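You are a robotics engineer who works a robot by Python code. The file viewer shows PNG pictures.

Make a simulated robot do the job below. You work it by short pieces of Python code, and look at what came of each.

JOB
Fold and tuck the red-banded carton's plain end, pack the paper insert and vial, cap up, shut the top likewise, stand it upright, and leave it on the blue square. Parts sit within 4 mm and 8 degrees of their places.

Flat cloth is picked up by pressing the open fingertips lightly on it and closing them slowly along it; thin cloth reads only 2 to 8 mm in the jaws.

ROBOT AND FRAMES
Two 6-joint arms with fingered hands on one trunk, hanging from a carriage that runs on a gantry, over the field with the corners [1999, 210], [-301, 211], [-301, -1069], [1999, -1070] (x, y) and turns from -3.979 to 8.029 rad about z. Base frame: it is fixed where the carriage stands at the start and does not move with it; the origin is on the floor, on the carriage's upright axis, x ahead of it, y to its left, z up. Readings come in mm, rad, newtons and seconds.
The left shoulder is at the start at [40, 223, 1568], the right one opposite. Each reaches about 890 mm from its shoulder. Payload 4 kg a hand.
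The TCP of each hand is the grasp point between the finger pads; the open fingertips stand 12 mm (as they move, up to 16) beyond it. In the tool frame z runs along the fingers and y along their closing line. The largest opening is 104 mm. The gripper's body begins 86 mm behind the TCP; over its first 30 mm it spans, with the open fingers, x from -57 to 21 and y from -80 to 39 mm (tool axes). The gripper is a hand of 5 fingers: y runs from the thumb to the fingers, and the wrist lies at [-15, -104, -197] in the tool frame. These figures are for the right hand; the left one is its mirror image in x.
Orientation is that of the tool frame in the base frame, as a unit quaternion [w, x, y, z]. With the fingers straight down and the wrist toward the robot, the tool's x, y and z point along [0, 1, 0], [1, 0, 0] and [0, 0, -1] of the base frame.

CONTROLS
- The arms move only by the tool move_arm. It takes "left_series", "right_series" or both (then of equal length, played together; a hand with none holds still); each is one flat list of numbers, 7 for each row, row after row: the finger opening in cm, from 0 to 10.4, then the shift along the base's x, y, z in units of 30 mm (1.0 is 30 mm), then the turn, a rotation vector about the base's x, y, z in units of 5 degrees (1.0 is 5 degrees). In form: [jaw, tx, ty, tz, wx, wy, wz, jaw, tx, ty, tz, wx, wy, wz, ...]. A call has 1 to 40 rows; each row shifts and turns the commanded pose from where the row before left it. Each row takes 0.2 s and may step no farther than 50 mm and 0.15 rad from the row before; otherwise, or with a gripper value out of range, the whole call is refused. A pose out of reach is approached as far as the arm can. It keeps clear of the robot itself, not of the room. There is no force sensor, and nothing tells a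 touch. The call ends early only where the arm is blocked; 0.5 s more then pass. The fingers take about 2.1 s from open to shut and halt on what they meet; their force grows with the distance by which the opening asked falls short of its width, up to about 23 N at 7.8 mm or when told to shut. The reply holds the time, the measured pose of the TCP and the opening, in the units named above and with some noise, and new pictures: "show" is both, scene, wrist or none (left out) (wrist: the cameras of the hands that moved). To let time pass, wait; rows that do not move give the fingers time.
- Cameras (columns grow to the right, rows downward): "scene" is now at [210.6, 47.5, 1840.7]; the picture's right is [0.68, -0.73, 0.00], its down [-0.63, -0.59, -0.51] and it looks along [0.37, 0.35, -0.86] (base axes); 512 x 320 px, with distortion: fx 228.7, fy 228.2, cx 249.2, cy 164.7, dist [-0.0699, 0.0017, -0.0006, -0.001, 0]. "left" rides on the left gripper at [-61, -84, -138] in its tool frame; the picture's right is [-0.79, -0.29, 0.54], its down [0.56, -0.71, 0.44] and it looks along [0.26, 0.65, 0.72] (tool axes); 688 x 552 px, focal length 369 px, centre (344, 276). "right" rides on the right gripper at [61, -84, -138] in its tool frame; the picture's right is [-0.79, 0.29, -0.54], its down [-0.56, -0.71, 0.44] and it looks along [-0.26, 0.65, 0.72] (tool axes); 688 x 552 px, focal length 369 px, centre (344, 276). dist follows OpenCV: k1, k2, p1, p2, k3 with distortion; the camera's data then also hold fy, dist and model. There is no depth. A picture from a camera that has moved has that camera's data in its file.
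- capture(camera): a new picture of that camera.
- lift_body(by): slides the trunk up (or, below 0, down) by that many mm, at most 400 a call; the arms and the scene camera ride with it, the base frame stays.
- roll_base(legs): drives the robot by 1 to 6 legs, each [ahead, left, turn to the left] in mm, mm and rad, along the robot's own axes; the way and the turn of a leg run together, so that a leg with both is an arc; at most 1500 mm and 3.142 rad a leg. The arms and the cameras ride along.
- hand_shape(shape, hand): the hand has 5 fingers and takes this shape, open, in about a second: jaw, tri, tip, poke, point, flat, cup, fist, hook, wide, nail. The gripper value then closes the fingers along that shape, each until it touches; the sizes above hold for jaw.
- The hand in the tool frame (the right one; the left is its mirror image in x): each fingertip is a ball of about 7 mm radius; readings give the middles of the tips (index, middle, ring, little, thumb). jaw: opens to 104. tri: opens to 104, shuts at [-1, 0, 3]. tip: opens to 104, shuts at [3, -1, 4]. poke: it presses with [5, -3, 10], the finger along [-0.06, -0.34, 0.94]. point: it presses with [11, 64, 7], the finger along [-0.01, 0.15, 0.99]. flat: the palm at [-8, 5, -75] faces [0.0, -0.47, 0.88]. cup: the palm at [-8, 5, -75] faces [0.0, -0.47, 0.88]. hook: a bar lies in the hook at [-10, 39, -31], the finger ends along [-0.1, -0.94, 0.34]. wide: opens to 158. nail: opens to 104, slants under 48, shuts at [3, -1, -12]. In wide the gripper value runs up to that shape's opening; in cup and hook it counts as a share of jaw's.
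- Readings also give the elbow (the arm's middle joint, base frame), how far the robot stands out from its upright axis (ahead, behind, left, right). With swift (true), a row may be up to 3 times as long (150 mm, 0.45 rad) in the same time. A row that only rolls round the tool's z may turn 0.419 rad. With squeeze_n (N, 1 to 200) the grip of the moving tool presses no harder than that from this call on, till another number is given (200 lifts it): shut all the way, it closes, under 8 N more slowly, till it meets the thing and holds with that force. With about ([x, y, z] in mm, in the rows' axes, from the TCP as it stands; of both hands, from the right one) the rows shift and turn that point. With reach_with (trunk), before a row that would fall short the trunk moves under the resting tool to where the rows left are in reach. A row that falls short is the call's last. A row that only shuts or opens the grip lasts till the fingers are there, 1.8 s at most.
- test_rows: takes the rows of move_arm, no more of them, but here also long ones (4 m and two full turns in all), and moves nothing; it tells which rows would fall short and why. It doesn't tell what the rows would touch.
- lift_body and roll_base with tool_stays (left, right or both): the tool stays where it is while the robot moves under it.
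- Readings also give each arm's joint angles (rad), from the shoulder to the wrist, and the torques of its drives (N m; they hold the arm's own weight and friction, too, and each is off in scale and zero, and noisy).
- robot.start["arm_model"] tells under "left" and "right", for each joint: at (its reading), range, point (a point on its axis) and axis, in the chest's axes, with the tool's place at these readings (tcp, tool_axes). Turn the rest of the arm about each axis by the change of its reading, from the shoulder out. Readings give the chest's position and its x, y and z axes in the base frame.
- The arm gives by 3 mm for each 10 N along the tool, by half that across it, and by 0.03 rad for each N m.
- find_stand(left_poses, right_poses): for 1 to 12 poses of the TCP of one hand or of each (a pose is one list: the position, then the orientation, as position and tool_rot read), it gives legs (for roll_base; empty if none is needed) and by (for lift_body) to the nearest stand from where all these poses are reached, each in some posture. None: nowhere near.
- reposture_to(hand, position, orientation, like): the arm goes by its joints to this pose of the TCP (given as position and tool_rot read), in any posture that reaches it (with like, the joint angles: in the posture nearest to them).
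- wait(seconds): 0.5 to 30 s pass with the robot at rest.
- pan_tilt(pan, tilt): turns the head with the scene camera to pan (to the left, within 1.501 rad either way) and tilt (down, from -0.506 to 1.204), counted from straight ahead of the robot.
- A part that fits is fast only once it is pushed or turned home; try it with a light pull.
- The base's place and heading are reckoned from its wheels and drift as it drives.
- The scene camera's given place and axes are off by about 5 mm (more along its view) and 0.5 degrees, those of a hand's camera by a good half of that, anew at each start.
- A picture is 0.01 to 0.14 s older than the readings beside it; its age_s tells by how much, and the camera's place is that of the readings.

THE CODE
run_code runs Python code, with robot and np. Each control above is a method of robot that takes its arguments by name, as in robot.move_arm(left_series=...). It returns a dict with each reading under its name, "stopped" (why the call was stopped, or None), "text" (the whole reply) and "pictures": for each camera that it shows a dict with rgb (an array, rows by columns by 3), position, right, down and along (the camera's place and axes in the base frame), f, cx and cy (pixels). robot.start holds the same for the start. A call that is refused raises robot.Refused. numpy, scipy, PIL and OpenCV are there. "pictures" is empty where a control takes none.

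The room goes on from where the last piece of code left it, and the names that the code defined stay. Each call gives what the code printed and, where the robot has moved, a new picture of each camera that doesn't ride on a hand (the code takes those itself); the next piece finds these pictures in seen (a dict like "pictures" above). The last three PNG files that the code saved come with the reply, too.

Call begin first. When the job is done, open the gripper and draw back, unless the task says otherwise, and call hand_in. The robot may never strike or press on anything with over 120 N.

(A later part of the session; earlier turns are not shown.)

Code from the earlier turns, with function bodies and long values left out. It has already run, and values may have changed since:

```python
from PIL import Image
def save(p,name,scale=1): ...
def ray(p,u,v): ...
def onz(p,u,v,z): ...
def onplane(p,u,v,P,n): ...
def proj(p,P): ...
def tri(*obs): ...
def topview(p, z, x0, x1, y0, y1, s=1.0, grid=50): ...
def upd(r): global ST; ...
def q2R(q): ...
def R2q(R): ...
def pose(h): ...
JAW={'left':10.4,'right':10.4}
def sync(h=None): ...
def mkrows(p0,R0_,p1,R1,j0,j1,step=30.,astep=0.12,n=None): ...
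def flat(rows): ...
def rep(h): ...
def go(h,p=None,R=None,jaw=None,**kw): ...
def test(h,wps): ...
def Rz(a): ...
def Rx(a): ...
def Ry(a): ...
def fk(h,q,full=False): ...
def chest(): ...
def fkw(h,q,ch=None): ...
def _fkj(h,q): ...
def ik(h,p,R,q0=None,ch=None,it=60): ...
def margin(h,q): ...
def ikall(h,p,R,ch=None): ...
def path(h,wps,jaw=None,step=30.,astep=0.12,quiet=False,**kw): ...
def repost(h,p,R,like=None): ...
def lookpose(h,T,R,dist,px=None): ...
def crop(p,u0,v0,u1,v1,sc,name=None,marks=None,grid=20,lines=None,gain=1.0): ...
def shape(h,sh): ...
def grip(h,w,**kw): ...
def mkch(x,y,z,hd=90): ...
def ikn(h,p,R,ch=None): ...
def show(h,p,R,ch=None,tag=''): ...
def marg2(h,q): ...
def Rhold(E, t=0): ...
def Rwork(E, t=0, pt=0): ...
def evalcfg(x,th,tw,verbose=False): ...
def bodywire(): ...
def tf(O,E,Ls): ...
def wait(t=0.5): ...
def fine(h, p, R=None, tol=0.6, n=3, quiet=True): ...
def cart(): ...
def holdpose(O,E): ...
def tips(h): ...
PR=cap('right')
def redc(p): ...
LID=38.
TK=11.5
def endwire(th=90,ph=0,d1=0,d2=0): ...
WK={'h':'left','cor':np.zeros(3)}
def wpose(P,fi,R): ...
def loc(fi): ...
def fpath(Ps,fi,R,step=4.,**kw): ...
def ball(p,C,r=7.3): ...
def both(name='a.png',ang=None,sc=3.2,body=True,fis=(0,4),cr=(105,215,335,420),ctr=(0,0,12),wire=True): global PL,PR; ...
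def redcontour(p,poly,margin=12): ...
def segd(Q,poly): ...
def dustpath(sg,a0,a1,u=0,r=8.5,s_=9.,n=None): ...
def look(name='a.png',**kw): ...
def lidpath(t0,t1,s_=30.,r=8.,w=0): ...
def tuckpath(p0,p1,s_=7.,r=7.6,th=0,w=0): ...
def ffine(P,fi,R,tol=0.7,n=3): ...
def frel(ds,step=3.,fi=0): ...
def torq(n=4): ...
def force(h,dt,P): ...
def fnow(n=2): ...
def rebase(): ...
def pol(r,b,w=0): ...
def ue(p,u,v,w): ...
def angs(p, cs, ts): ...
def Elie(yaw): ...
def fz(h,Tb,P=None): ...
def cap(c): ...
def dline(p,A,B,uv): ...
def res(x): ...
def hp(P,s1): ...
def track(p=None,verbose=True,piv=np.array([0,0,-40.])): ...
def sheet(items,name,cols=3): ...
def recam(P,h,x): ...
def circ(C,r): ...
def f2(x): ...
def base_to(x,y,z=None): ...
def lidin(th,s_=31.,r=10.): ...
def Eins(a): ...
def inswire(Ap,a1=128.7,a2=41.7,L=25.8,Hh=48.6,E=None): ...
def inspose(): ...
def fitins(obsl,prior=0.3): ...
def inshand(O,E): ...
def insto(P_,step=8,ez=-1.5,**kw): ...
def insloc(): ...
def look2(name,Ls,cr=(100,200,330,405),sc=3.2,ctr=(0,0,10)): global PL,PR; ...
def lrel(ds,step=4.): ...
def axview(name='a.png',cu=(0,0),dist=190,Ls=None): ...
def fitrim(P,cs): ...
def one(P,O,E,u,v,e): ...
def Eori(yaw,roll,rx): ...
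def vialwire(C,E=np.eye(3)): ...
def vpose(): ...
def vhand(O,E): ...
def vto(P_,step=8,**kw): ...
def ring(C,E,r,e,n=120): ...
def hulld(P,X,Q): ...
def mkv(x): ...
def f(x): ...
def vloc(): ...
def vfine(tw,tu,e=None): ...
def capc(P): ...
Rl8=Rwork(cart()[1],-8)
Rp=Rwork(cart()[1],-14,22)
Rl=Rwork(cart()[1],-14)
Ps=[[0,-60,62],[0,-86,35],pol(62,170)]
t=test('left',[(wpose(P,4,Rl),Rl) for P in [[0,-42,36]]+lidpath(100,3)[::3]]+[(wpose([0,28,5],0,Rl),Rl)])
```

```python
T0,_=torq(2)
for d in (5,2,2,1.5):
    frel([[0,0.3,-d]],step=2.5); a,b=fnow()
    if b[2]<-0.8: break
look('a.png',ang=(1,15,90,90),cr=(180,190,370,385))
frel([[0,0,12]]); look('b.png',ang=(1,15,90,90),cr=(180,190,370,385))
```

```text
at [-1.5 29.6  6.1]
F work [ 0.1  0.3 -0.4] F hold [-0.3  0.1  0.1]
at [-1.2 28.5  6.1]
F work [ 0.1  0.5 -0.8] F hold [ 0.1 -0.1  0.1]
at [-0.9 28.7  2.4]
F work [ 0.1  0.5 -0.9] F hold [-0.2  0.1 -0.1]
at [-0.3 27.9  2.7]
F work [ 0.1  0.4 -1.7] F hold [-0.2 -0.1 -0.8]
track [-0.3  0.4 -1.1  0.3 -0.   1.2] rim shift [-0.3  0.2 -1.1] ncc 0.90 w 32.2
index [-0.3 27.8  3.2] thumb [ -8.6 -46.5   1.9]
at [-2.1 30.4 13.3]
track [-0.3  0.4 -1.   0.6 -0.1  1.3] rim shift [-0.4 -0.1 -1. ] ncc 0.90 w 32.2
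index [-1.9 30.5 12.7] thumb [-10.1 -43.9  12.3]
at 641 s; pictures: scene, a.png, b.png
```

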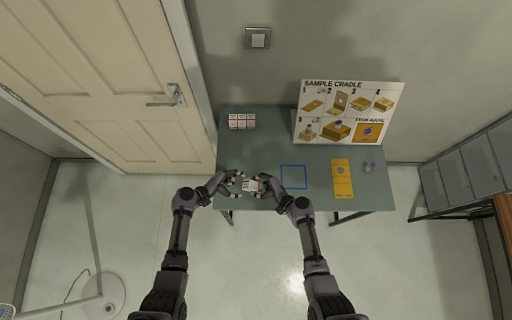

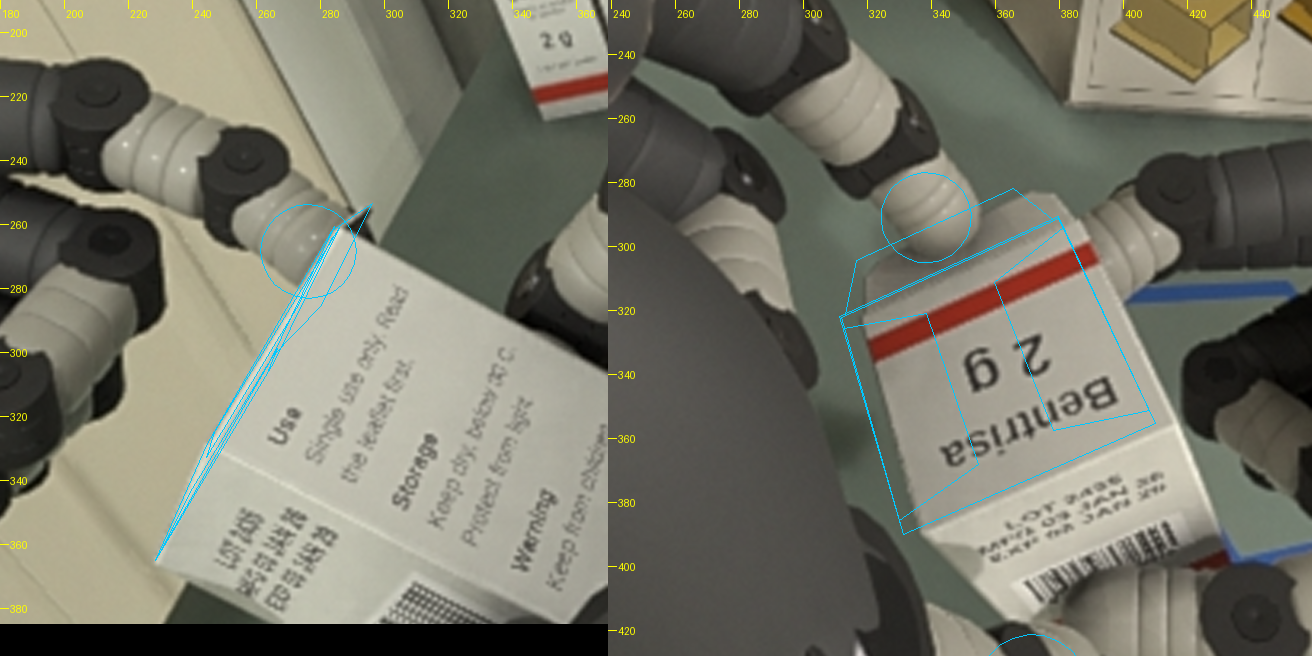

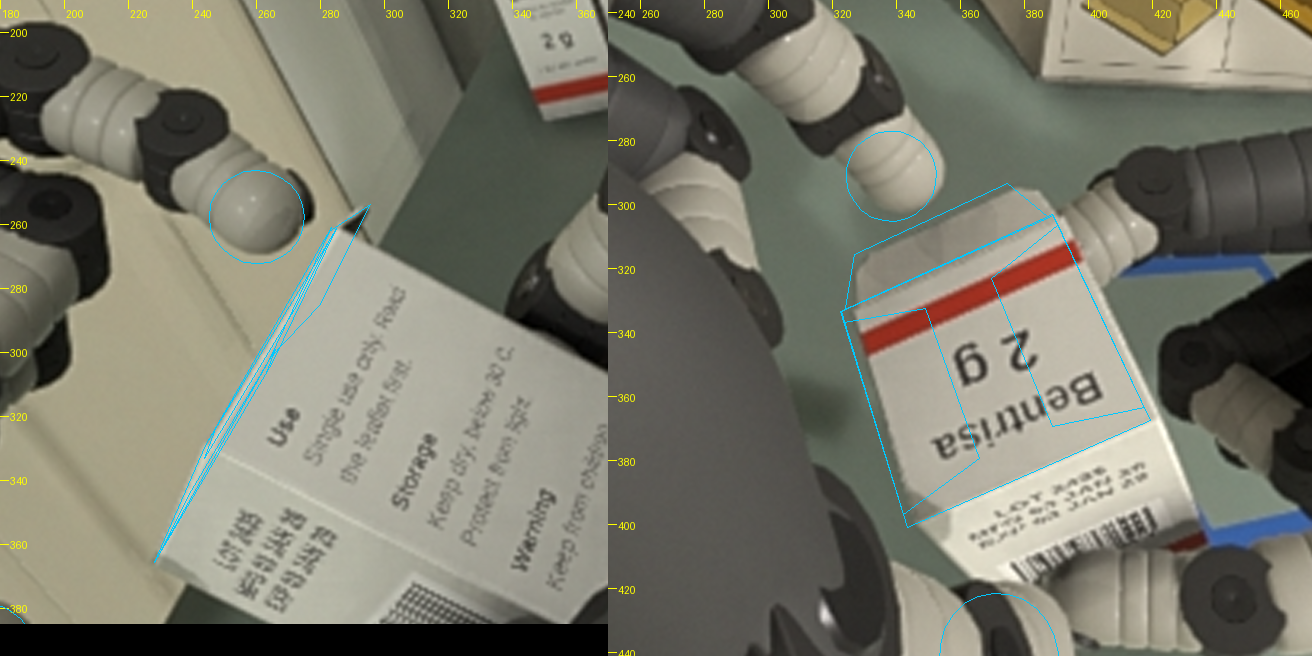

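```python
Rl2=Rwork(cart()[1],-14,-15)
t=test('left',[(wpose(P,0,Rl2),Rl2) for P in [[0,45,12],[0,45,-9],[0,33,-2],pol(51.5,45),pol(66,52)]]); print(t[:200])
if 'every row' in t:
    fpath([[0,45,12],[0,45,-9]],0,Rl2,step=5,astep=0.06); wait(0.5); ffine([0,43,-9],0,Rl2)
    frel([[0,-6,0],[0,-2,3],[0,-1,3],[0,0,3]]); look('a.png',ang=(8,15,90,90),cr=(180,190,370,385))
    fpath([pol(51.5,b) for b in range(5,46,8)],0,Rl2)
    fpath([pol(58,40),pol(66,42),pol(66,52)],0,Rl2)
    look('b.png',ang=(58,13,90,90),cr=(140,180,340,385),ctr=(0,0,30))
    crop(PR,170,215,270,315,10,'c.png',grid=10,gain=1.1)
```

```text
every row is in reach
left fingertips at the last pose, as now bent (base frame): [[427.0, 83.0, 974.0], [365.0, 62.0, 989.0], [349.0, 63.0, 981.0], [334.0, 64.0, 971.0], [399.0, 14.0, 972.0]]
finger 0 at [ 1.8 44.5 -8.4] asked [ 0 45 -9] t 643.9
fine [-0.2 41.7 -9.6]
at [ 0.4 33.7 -0.8]
track [-0.3  0.2 -1.   0.8 -0.3  1.5] rim shift [-0.5 -0.4 -1. ] ncc 0.90 w 32.2
index [ 0.5 34.  -1.1] thumb [-13.6 -37.9  16.9]
finger 0 at [ 0.3 16.7 38.3] asked [ 0.  17.3 36.9] t 653.0
finger 0 at [ 0.7 20.3 52. ] asked [ 0.  21.5 52.5] t 655.1
track [-0.3 -0.2 -0.7  0.  -0.9 -0.2] rim shift [-1.  -0.2 -0.7] ncc 0.90 w 31.5
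index [ 1.9 19.7 51.9] thumb [-10.1 -52.8  69. ]
at 656 s; pictures: scene, a.png, b.png, c.png
```

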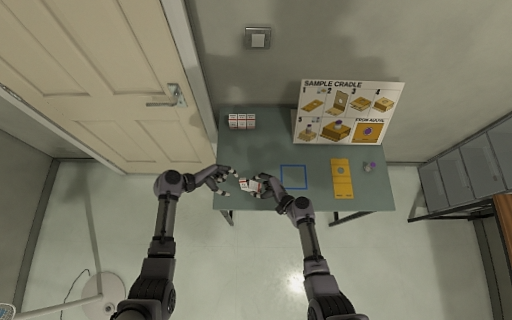

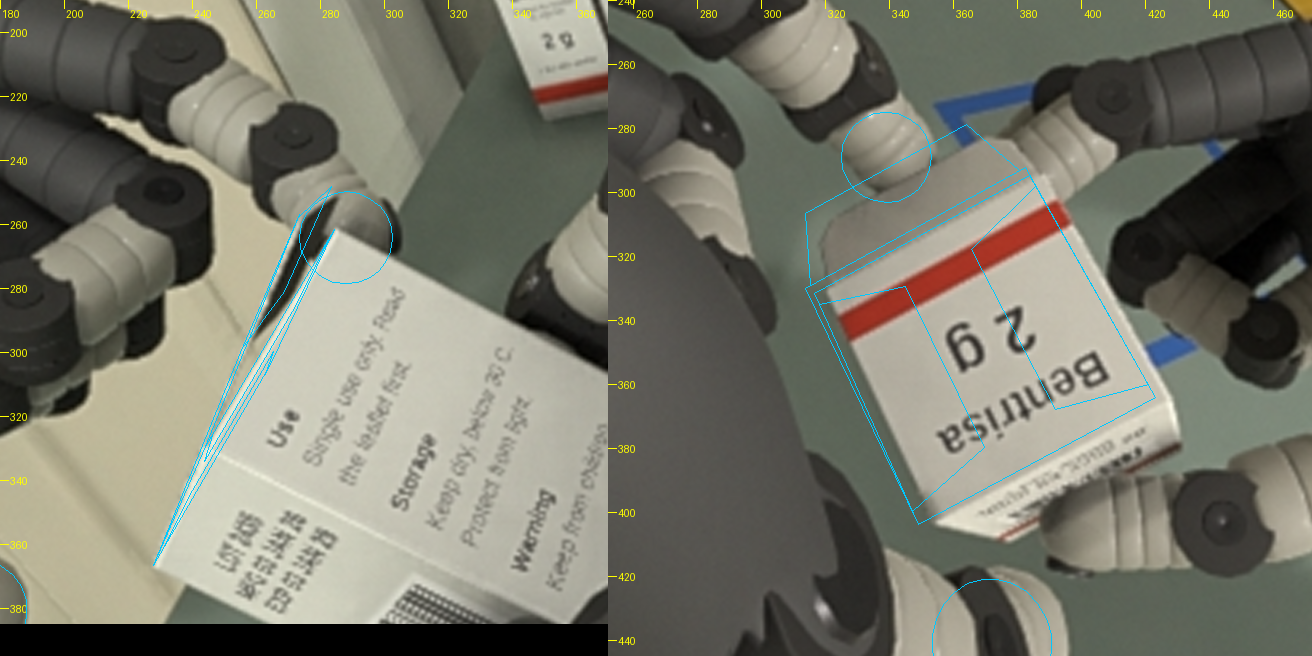

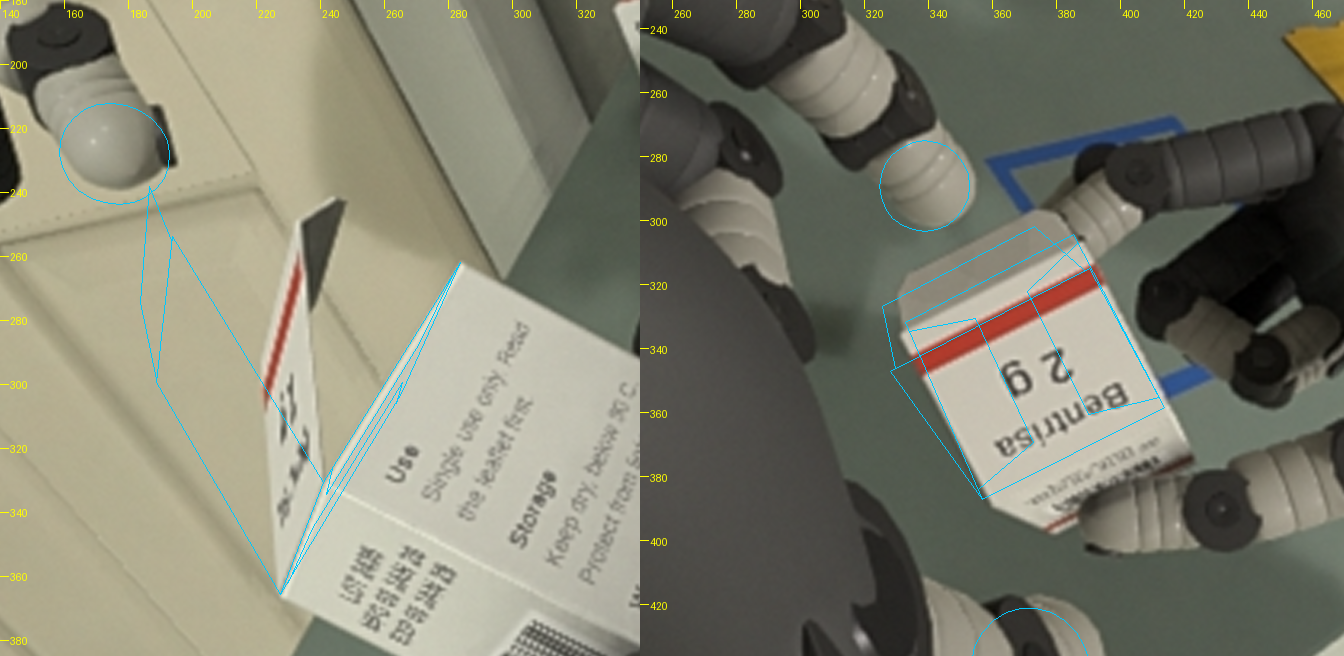

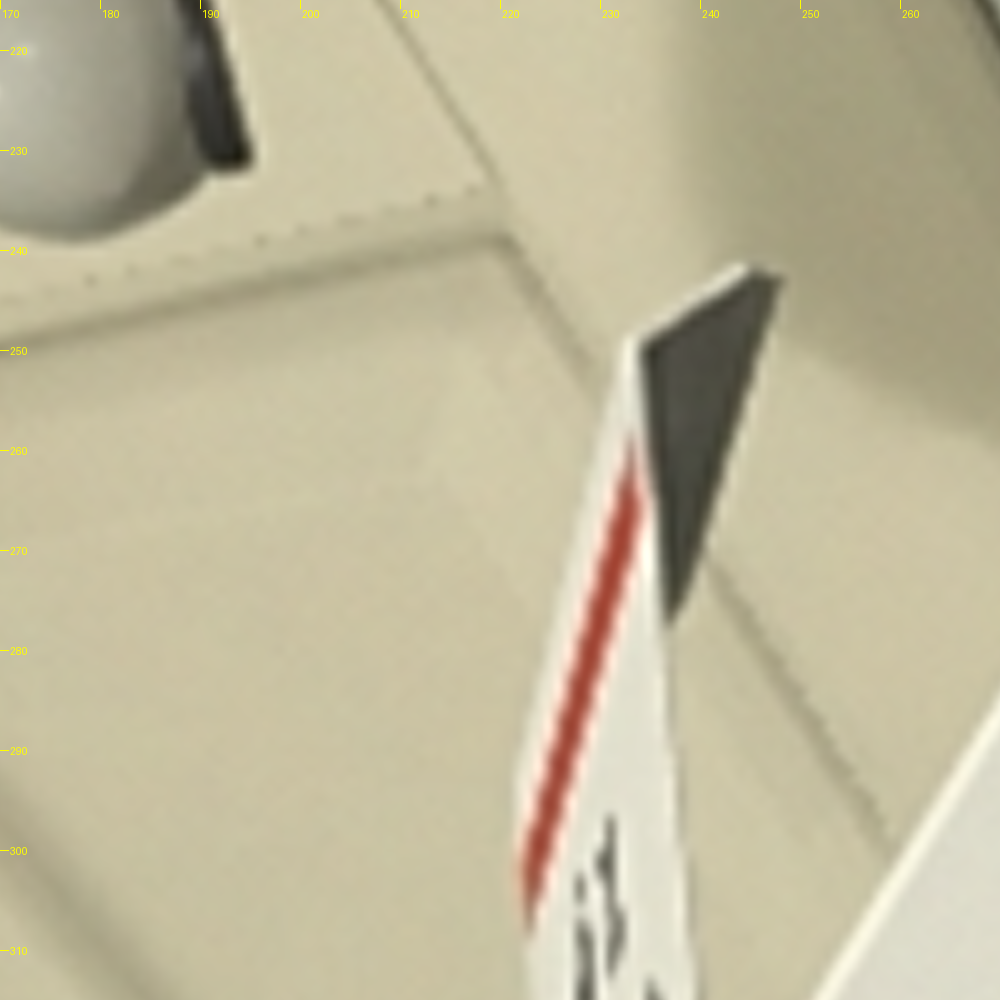

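```python
th,ph=angs(PR,[(233,248.5,18.7),(221.5,293,-18.7)],[(248.3,242.7,14.3)])
def tipof(th,ph):
    t=np.radians(th);q=np.radians(th-ph); v=LID*np.array([np.cos(t),np.sin(t)])+TK*np.array([np.cos(q),np.sin(q)]); return np.linalg.norm(v),np.degrees(np.arctan2(v[1],v[0]))
print(tipof(th,ph))
```

```text
theta,phi [33.7 48.9] res [-0.9  0.2  0.1 -0.7  0.9 -1. ]
crease [array([12.8, 21.3]), array([12.1, 21.4])] tip [array([22.9, 18.6])]
(np.float64(46.37143593950558), np.float64(22.892975707818998))
at 656 s; pictures: none, as the robot has not moved
```

```python
fpath([pol(66,38),pol(64,24),pol(58,24)],0,Rl2); wait(0.5); ffine(pol(57,24),0,Rl2,tol=0.8)
T0,_=torq(2)
dirn=-np.array([0,np.cos(np.radians(24)),np.sin(np.radians(24))])
ims=[]
for i,d in enumerate((6,4,3)):
    frel([dirn*d],step=2); a,b=fnow(); wait(0.5); track(); PR=cap('right')
    ims.append(crop(PR,195,205,295,325,4.8,grid=10,lines=[ball(PR,tips('left')[0]-cart()[1]@WK['cor'])]))
    if np.linalg.norm(b)>1.2: break
im=Image.new('RGB',(1440,576))
for i,a in enumerate(ims): im.paste(a,(480*i,0))
im.save('a.png')
```

```text
finger 0 at [ 2.4 33.5 25.1] asked [ 0.  33.9 24.1] t 658.1
fine [-0.  32.6 23.3]
at [ 2.6 26.5 21.4]
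F work [-0.  -0.2  0.1] F hold [ 0.3 -0.1  0. ]
track [-0.1  0.3 -1.   0.8 -0.3  0.6] rim shift [-0.3 -0.3 -1. ] ncc 0.90 w 33.3
at [ 0.5 25.  19.5]
F work [-0.  -0.1 -0.5] F hold [ 0.5 -0.3 -0. ]
track [-0.   0.4 -0.9  0.4 -0.1  0.8] rim shift [-0.1  0.1 -0.9] ncc 0.90 w 33.6
at [-0.2 19.6 19.6]
F work [-0.1 -0.2 -0.2] F hold [ 0.7 -0.3  0. ]
track [-0.   0.4 -1.   0.6  0.   0.6] rim shift [-0. -0. -1.] ncc 0.90 w 33.6
at 669 s; pictures: scene, a.png
```

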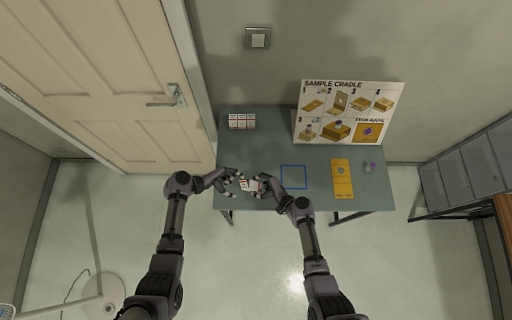

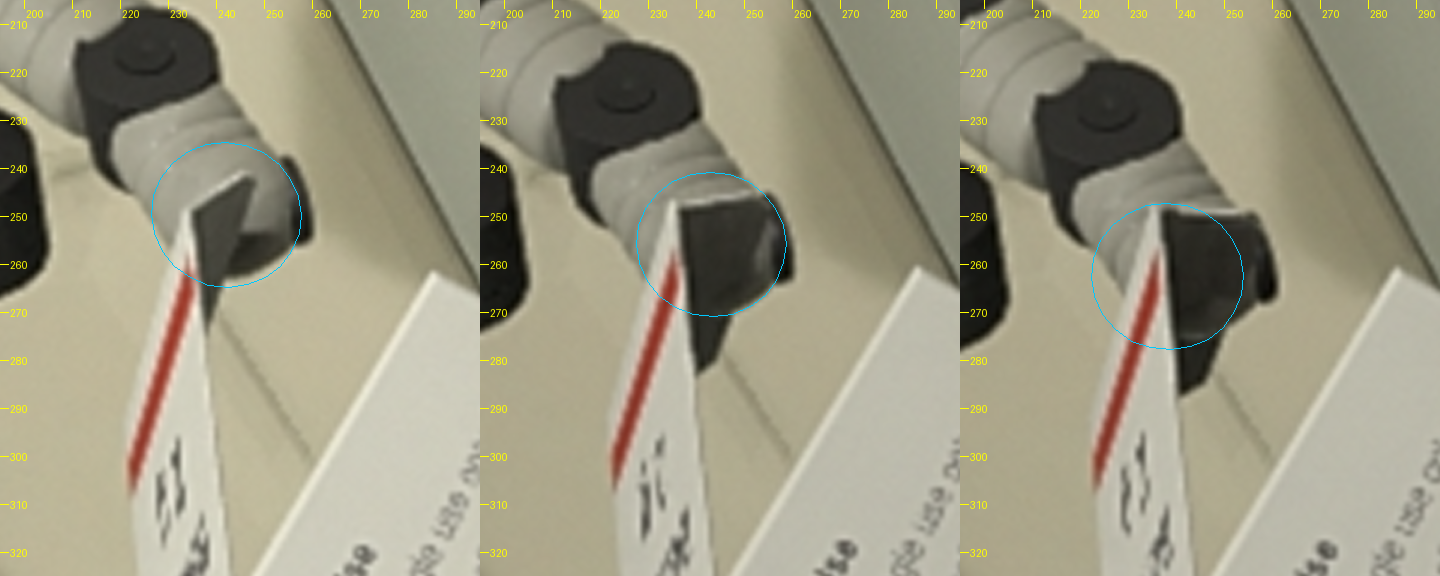

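```python
print(cart(), loc(0), JAW, dirn)
```

```text
(array([461.047,  63.185, 930.409]), array([[ 0.73 ,  0.094, -0.677],
       [-0.13 ,  0.992, -0.002],
       [ 0.671,  0.089,  0.736]])) [-0.498 20.092 19.783] {'left': 6.0, 'right': 2.5} [-0.    -0.914 -0.407]
at 669 s; pictures: none, as the robot has not moved
```

```python
wait(0.5); track(); PR=cap('right'); PL=cap('left')
a=crop(PR,160,190,340,340,5,'a.png',gain=1.2)
Image.fromarray(np.asarray(PL['rgb'])).save('b.png')
fnow(); print(loc(0))
```

```text
track [-0.1  0.4 -1.   0.5 -0.   0.7] rim shift [-0.1  0.  -1. ] ncc 0.90 w 33.6
F work [-0.1 -0.1 -0.7] F hold [ 0.6 -0.3  0. ]
[-0.515 20.118 19.779]
at 670 s; pictures: scene, a.png, b.png
```

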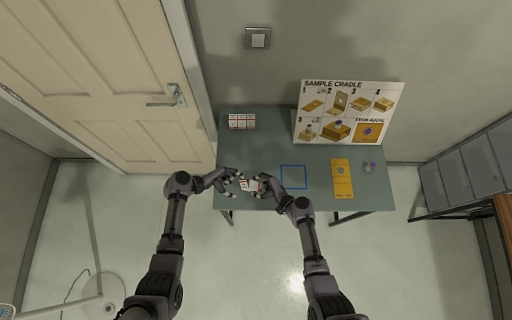

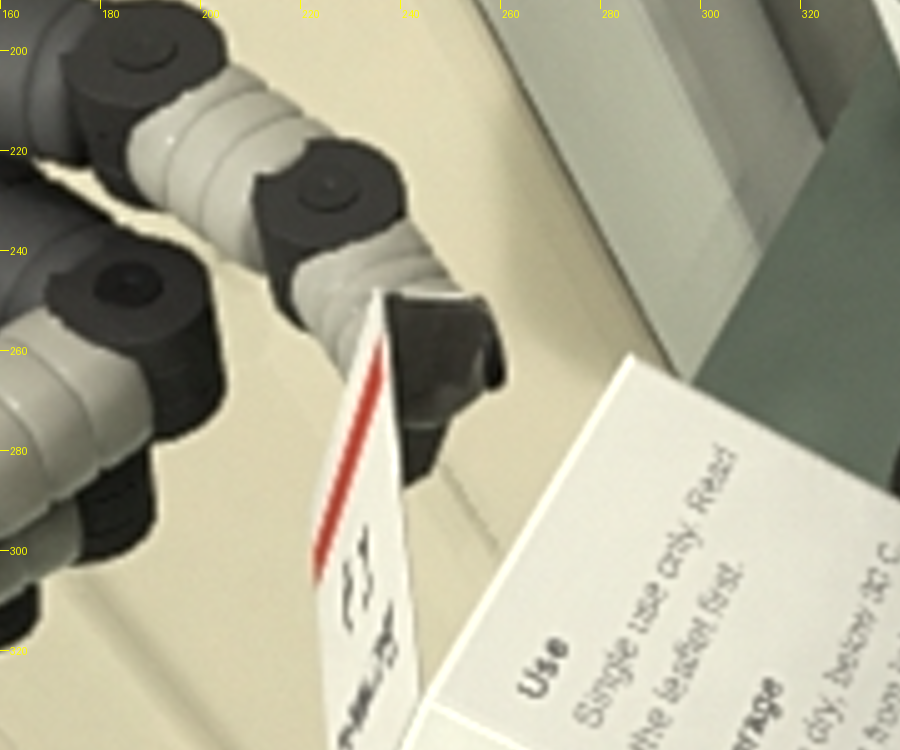

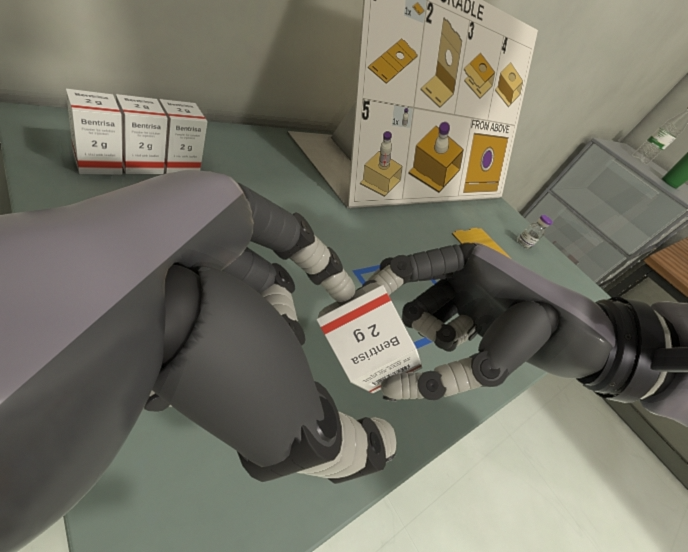

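```python
angs(PR,[(236,247.5,18.7),(222,293,-18.7)],[(257,250,14.3)])
frel([dirn*2],step=2); wait(0.5); fnow(); track(); PR=cap('right')
a=crop(PR,190,210,310,320,7,'a.png',gain=1.2,grid=10)
```

```text
theta,phi [33.  75.7] res [-1.2  0.   0.4 -1.5  1.  -0.4]
crease [array([13.1, 20.8]), array([11.9, 20.9])] tip [array([20.7, 13.7])]
at [ 1.8 18.2 17.5]
F work [ 0.  -0.2 -0.8] F hold [ 0.5 -0.4 -0. ]
track [-0.   0.4 -1.   0.6  0.   0.6] rim shift [-0.  -0.1 -1. ] ncc 0.90 w 33.6
at 673 s; pictures: scene, a.png
```

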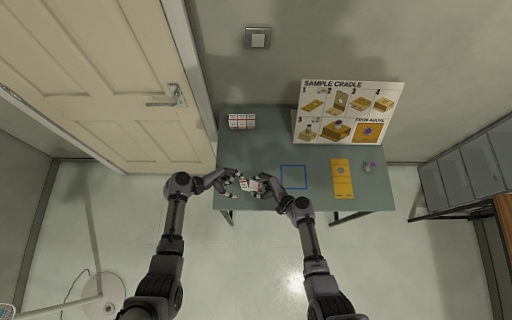

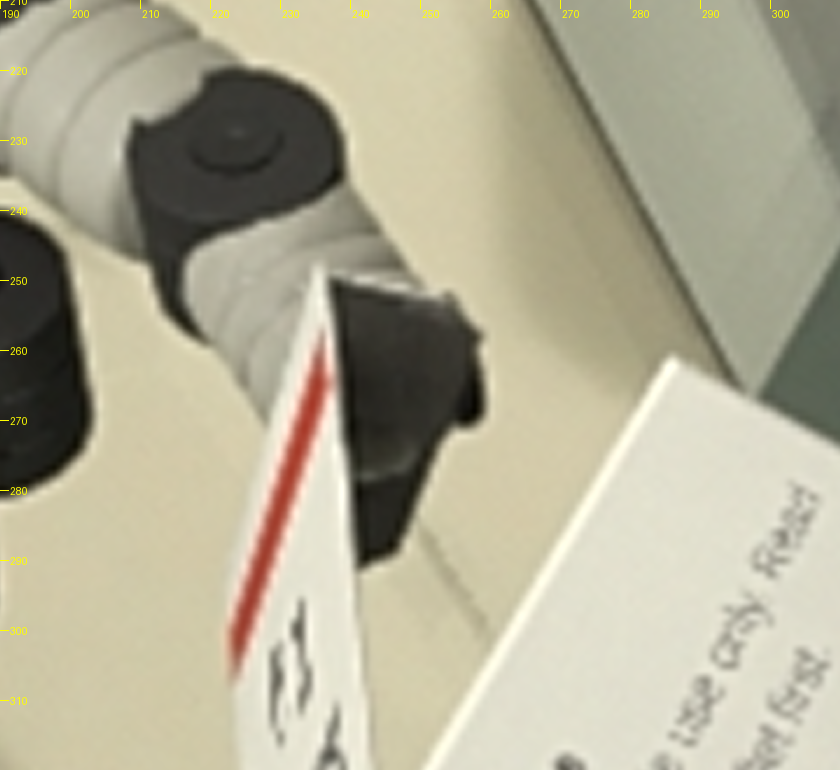

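```python
x=angs(PR,[(235.5,248,18.7),(222,294,-18.7)],[(258.5,258,14.3),(246.5,289,-14.3)])
O,E=cart()
a=crop(PR,190,210,310,320,6,None,gain=1.2,grid=10,lines=tf(O,E,endwire(x[0],x[1],0,0))+[ball(PR,tips('left')[0]-E@WK['cor'])])
frel([dirn*1.5],step=2); wait(0.5); fnow(); track(); PR=cap('right')
b=crop(PR,190,210,310,320,6,None,gain=1.2,grid=10)
im=Image.new('RGB',(a.width*2,a.height)); im.paste(a,(0,0)); im.paste(b,(a.width,0)); im.save('a.png')
```

```text
theta,phi [33.3 97.6] res [-1.  -0.6 -0.1 -2.5  0.9 -0.6  0.4  0.7]
crease [array([12.6, 20.9]), array([11.4, 20.6])] tip [array([17.1, 11.1]), array([17.9, 11.3])]
at [-0.7 18.4 17.7]
F work [ 0.1 -0.9 -0.8] F hold [-0.1 -0.4 -0.1]
track [-0.4  0.1 -1.   1.5 -0.2  0.6] rim shift [-0.5 -1.  -1. ] ncc 0.90 w 31.8
at 675 s; pictures: scene, a.png
```

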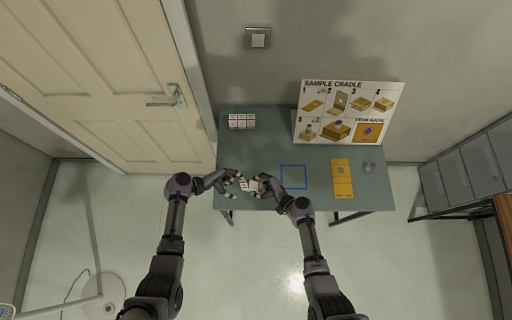

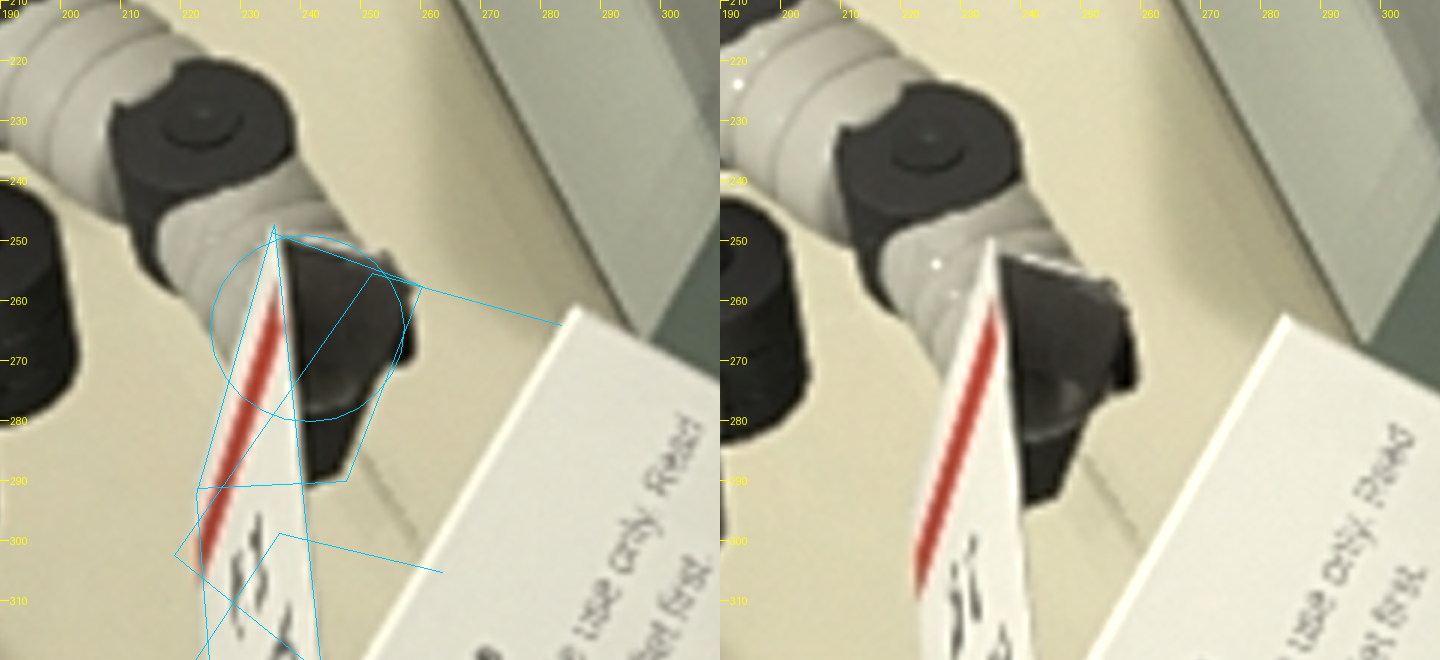

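```python
x=angs(PR,[(235,250,18.7),(221.5,297,-18.7)],[(257,261,14.3),(246,292.5,-14.3)])
frel([-dirn*10],step=3); fpath([[0,26,45],[0,22,58]],0,Rl2,step=8); wait(0.8); track(); PR=cap('right')
b=crop(PR,190,210,310,320,7,'a.png',gain=1.2,grid=10)
```

```text
theta,phi [ 32.6 100.9] res [-1.5 -0.2 -0.1 -3.3  1.5 -0.2  0.3  0.4]
crease [array([13.2, 20.4]), array([11.3, 20. ])] tip [array([16.7, 10.7]), array([17.3, 10.5])]
at [ 0.8 25.9 20. ]
finger 0 at [ 2.4 21.  59.5] asked [ 0 22 58] t 677.5
track [-0.4  0.3 -0.6  0.  -2.   0.9] rim shift [-1.8  0.3 -0.6] ncc 0.91 w 31.2
at 678 s; pictures: scene, a.png
```

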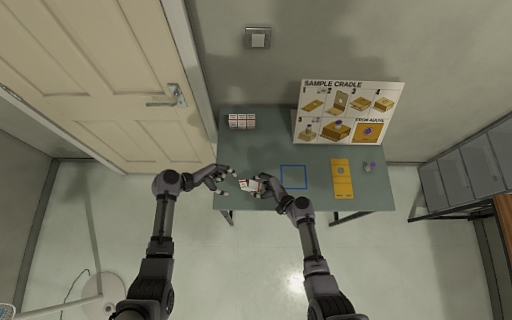

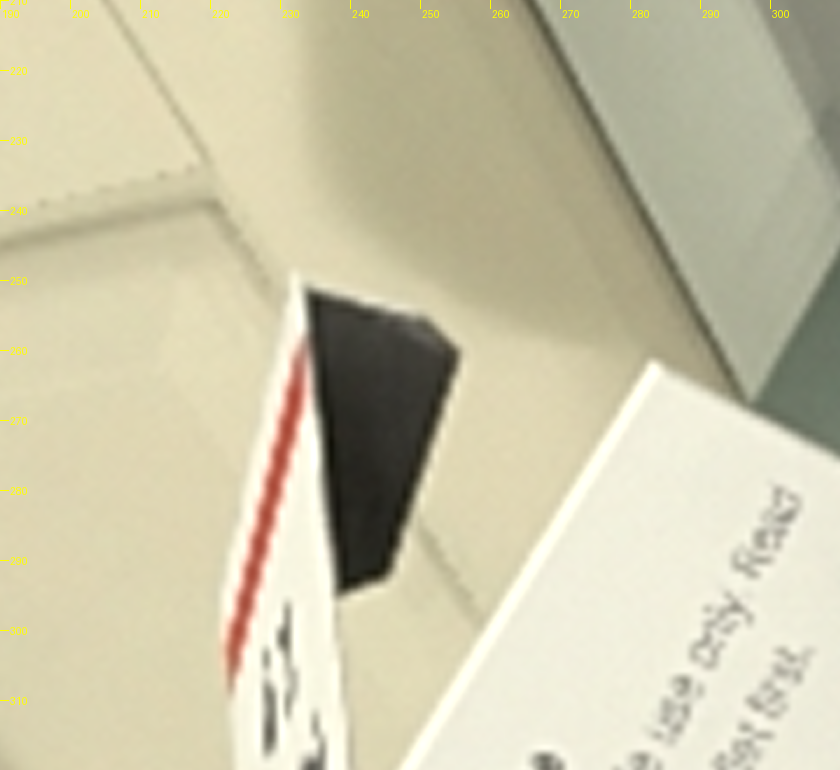

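```python
x=angs(PR,[(232.3,248.7,18.7),(221,296,-18.7)],[(255.5,260.5,14.3),(245.5,292,-14.3)])
Rl=Rwork(cart()[1],-14)
print(loc(0),loc(4),loc(1))
P1=lidpath(x[0]+12,x[0]+12,s_=28)[0]; print(P1)
wps=[(wpose(P,4,Rl),Rl) for P in ([0,-30,56],[0,P1[1]-2,P1[2]+10],P1)]
print(test('left',wps))
```

```text
theta,phi [ 34.1 102. ] res [-1.2  0.1  0.4 -2.4  0.6 -0.6  0.3  0.8]
crease [array([12.8, 21.4]), array([11.1, 21.2])] tip [array([16.2, 11.2]), array([17. , 11.5])]
[ 5.418 18.673 59.429] [ -8.009 -52.16   76.905] [-26.178  -6.432 113.131]
[0, np.float64(-5.429753708432069), np.float64(26.21233879536969)]
every row is in reach
left fingertips at the last pose, as now bent (base frame): [[454.0, 130.0, 964.0], [397.0, 94.0, 972.0], [382.0, 93.0, 962.0], [367.0, 93.0, 952.0], [441.0, 57.0, 951.0]]
at 678 s; pictures: scene
```

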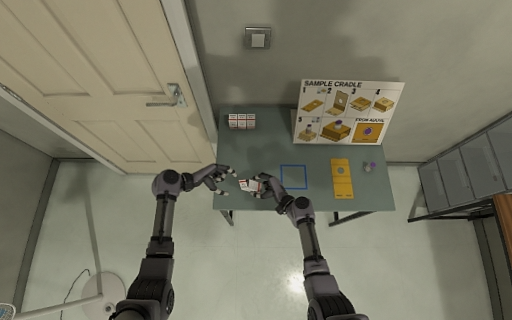

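```python
path('left',wps,step=10,quiet=True); wait(0.6); track(); ffine(P1,4,Rl)
T0,_=torq(4)
look('a.png',ang=(34,102,90,90),cr=(140,190,370,395))
```

```text
track [-0.6  0.4 -0.7  0.2  0.7  1.5] rim shift [-0.1  0.3 -0.7] ncc 0.90 w 30.3
fine [ 0.1 -3.1 26.6]
track [-0.6  0.  -0.9  0.4  0.4  0.6] rim shift [-0.3 -0.3 -0.9] ncc 0.89 w 30.2
index [10.  71.1 27.2] thumb [ 0.4 -2.5 26.9]
at 687 s; pictures: scene, a.png
```

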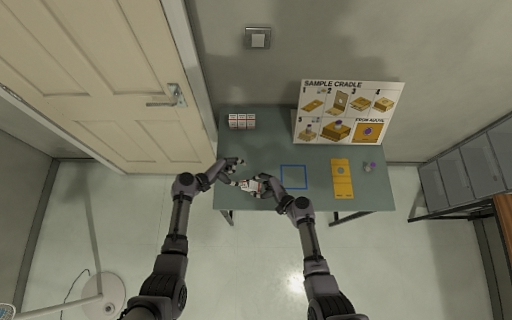

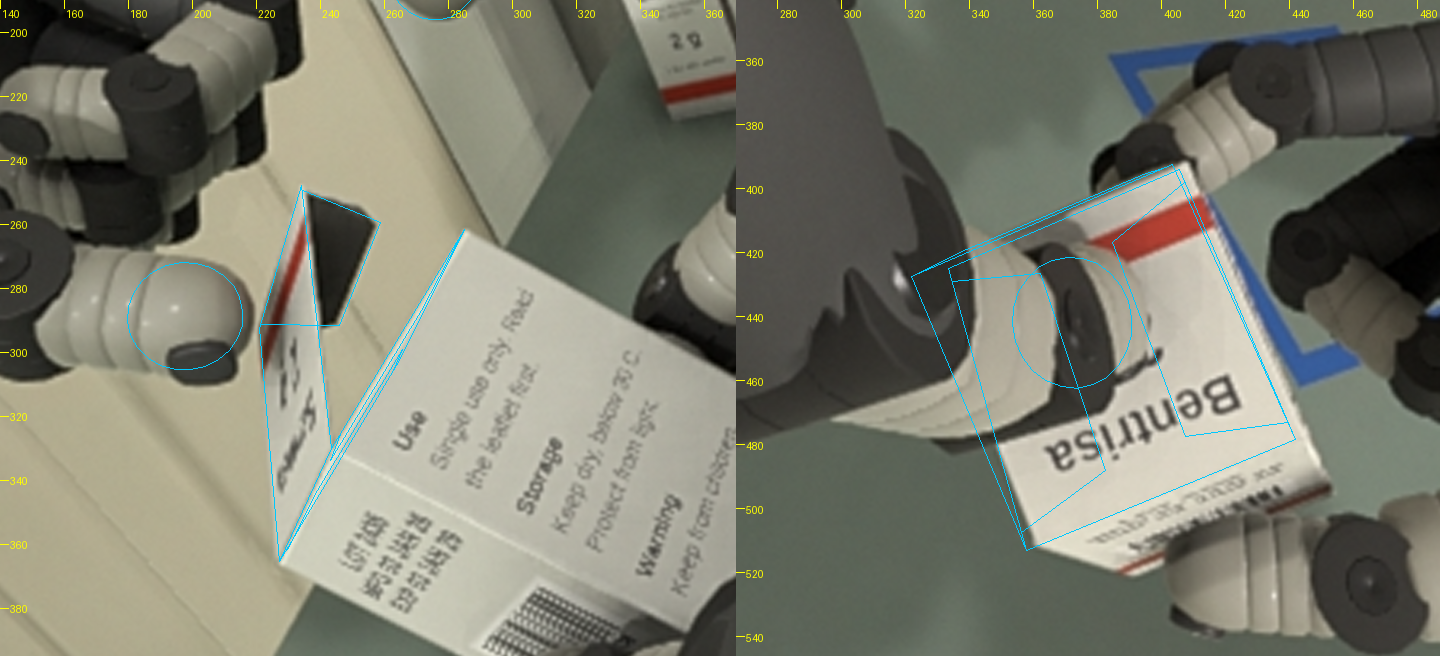

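```python
fpath(lidpath(38,24,s_=28),4,Rl,step=3); wait(0.5); fnow()
look('a.png',ang=(22,102,90,90),cr=(190,215,330,340),sc=5)
```

```text
finger 4 at [ 1.   1.6 21.2] asked [ 0.   3.2 19.2] t 688.0
F work [ 0.1  0.4 -0.3] F hold [ 0.4 -0.2 -0.1]
track [-0.6  0.  -0.9  0.4  0.4  0.6] rim shift [-0.3 -0.2 -0.9] ncc 0.89 w 30.2
index [10.5 75.  21.4] thumb [ 1.   1.4 21.1]
at 690 s; pictures: scene, a.png
```

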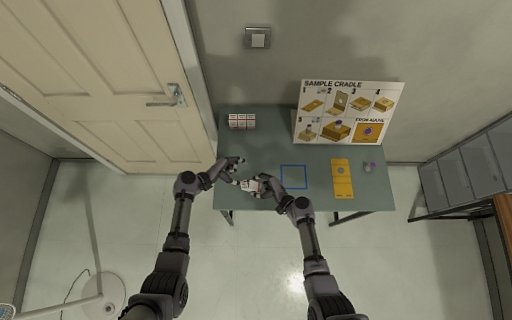

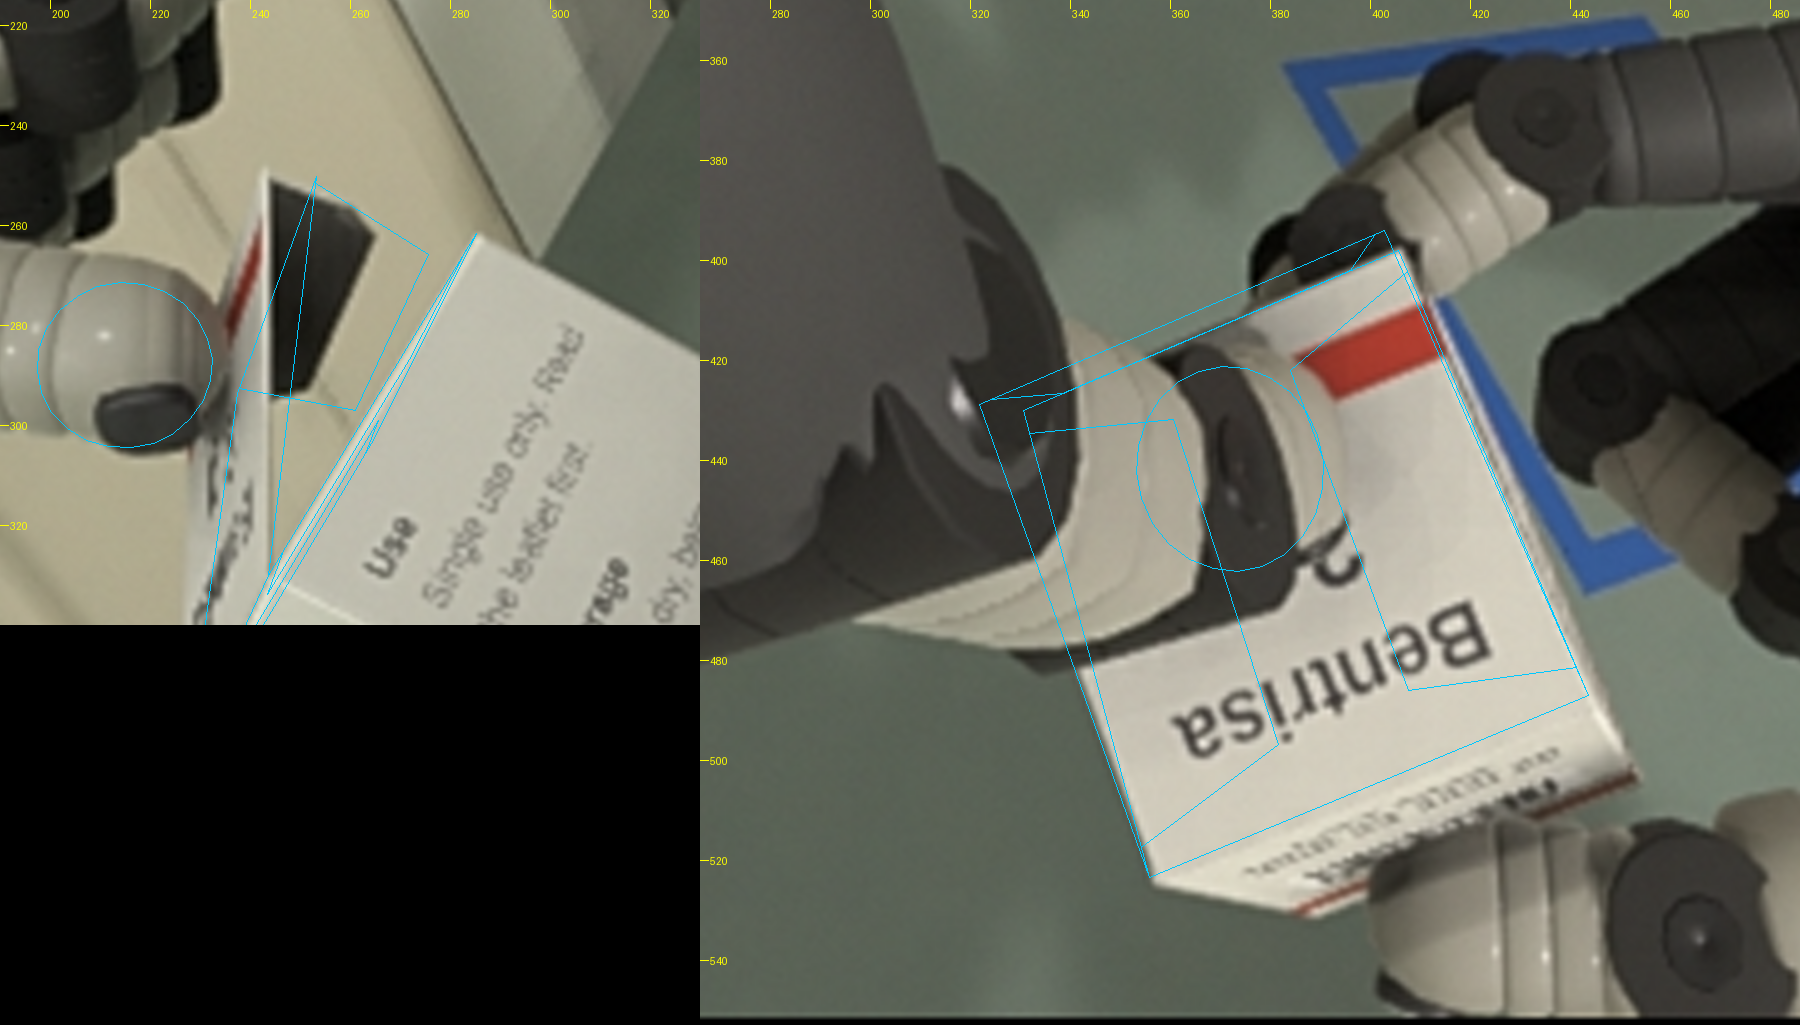

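```python
ims=[]
def stepv(d):
    frel([d],step=3,fi=4); wait(0.5); a,b=fnow(); P=cap('right'); ims.append(crop(P,220,230,310,320,5,None,grid=10)); return b
def sheet(ims,name='a.png',n=3):
    w,h=ims[0].size; im=Image.new('RGB',(w*min(n,len(ims)),h*((len(ims)+n-1)//n)))
    for i,a in enumerate(ims): im.paste(a,((i%n)*w,(i//n)*h))
    im.save(name)
for i in range(3):
    b=stepv([0,1.2,-2.2])
    if np.linalg.norm(b)>1.6: break
sheet(ims)
```

```text
at [ 1.   3.1 20.1]
F work [ 0.3  0.5 -0.5] F hold [-0.2  0.1  0. ]
at [ 0.9  3.5 16.4]
F work [ 0.3  0.6 -0.6] F hold [ 0.1 -0.2 -0.1]
at [ 1.7  5.9 12.7]
F work [ 0.4  0.6 -0.5] F hold [-0. -0.  0.]
at 696 s; pictures: scene, a.png
```

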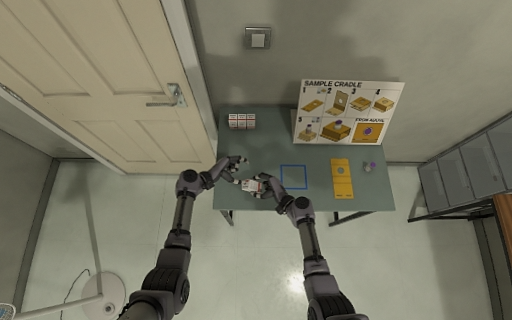

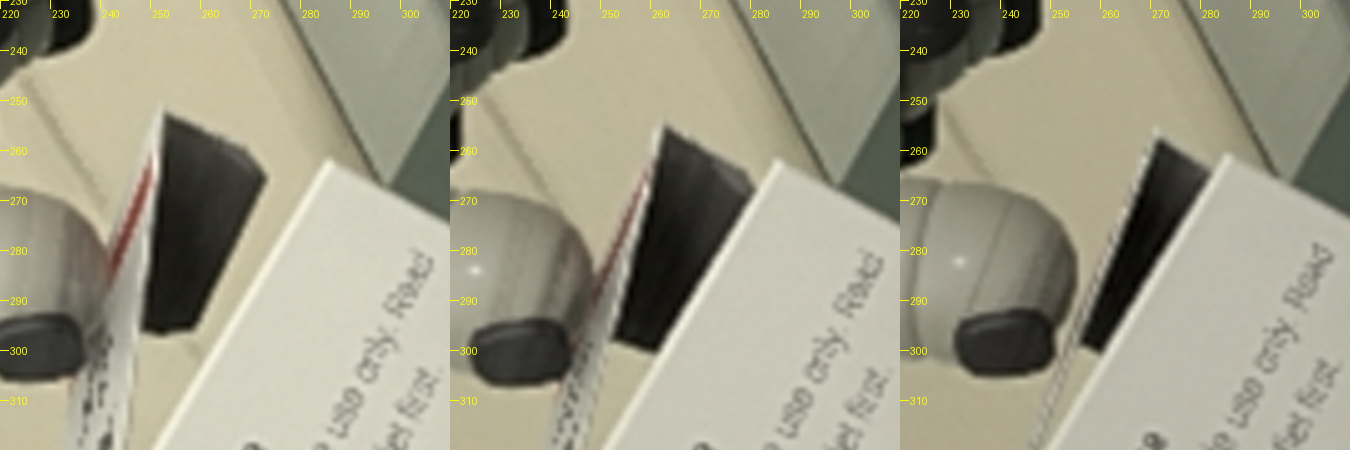

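```python
ims=[]
for i in range(4):
    b=stepv([0,0.9,-1.8])
    if np.linalg.norm(b)>1.6: break
sheet(ims,n=2)
```

```text
at [ 2.5  7.3 12. ]
F work [ 0.4  0.9 -0.8] F hold [ 0.1 -0.1 -0.1]
at [1.6 9.5 8.8]
F work [ 0.3  1.2 -1.8] F hold [ 0.5 -0.4 -1. ]
at [3.7 8.5 9. ]
F work [ 0.3  1.9 -3.5] F hold [ 0.4 -0.  -3.1]
at 703 s; pictures: scene, a.png
```

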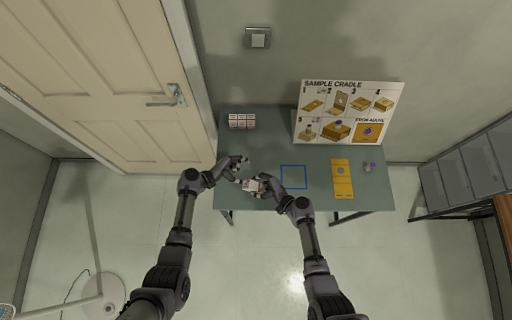

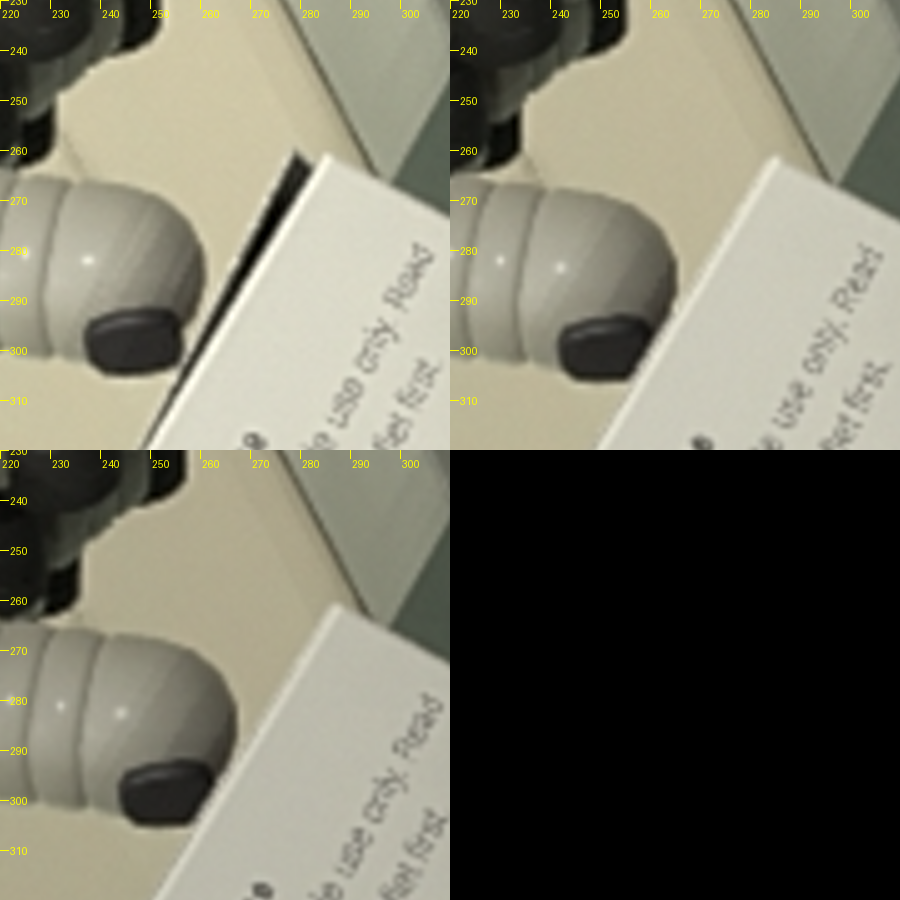

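```python
frel([[0,-1,8],[0,-25,25]],step=6,fi=4); wait(1.0); track()
PR=cap('right'); PL=cap('left')
crop(PR,190,220,420,460,4,'a.png',gain=1.15)
O,E=cart(); u,v=proj(PL,O); crop(PL,int(u-90),int(v-90),int(u+90),int(v+90),5,'b.png',gain=1.15)
print(cart(), pose('right'), pose('left'), tips('right'))
```

```text
at [  1.7 -18.8  42.4]
track [-0.   0.6 -0.8  0.1 -0.4  1.3] rim shift [-0.3  0.5 -0.8] ncc 0.91 w 33.4
(array([460.739,  63.761, 930.404]), array([[ 0.727,  0.092, -0.68 ],
       [-0.118,  0.993,  0.008],
       [ 0.676,  0.074,  0.733]])) (array([489.9,  64.5, 901.7]), array([[-0.533,  0.087, -0.842],
       [-0.042,  0.991,  0.13 ],
       [ 0.845,  0.104, -0.524]])) (array([433.6,  82.7, 966.8]), array([[-0.516,  0.098,  0.851],
       [ 0.114,  0.992, -0.046],
       [-0.849,  0.074, -0.523]])) [[484.22   86.459 907.847]
 [494.081  87.552 893.058]
 [558.138  52.602 912.445]
 [572.079  50.559 901.967]
 [485.386  40.078 896.809]]
at 706 s; pictures: scene, a.png, b.png
```

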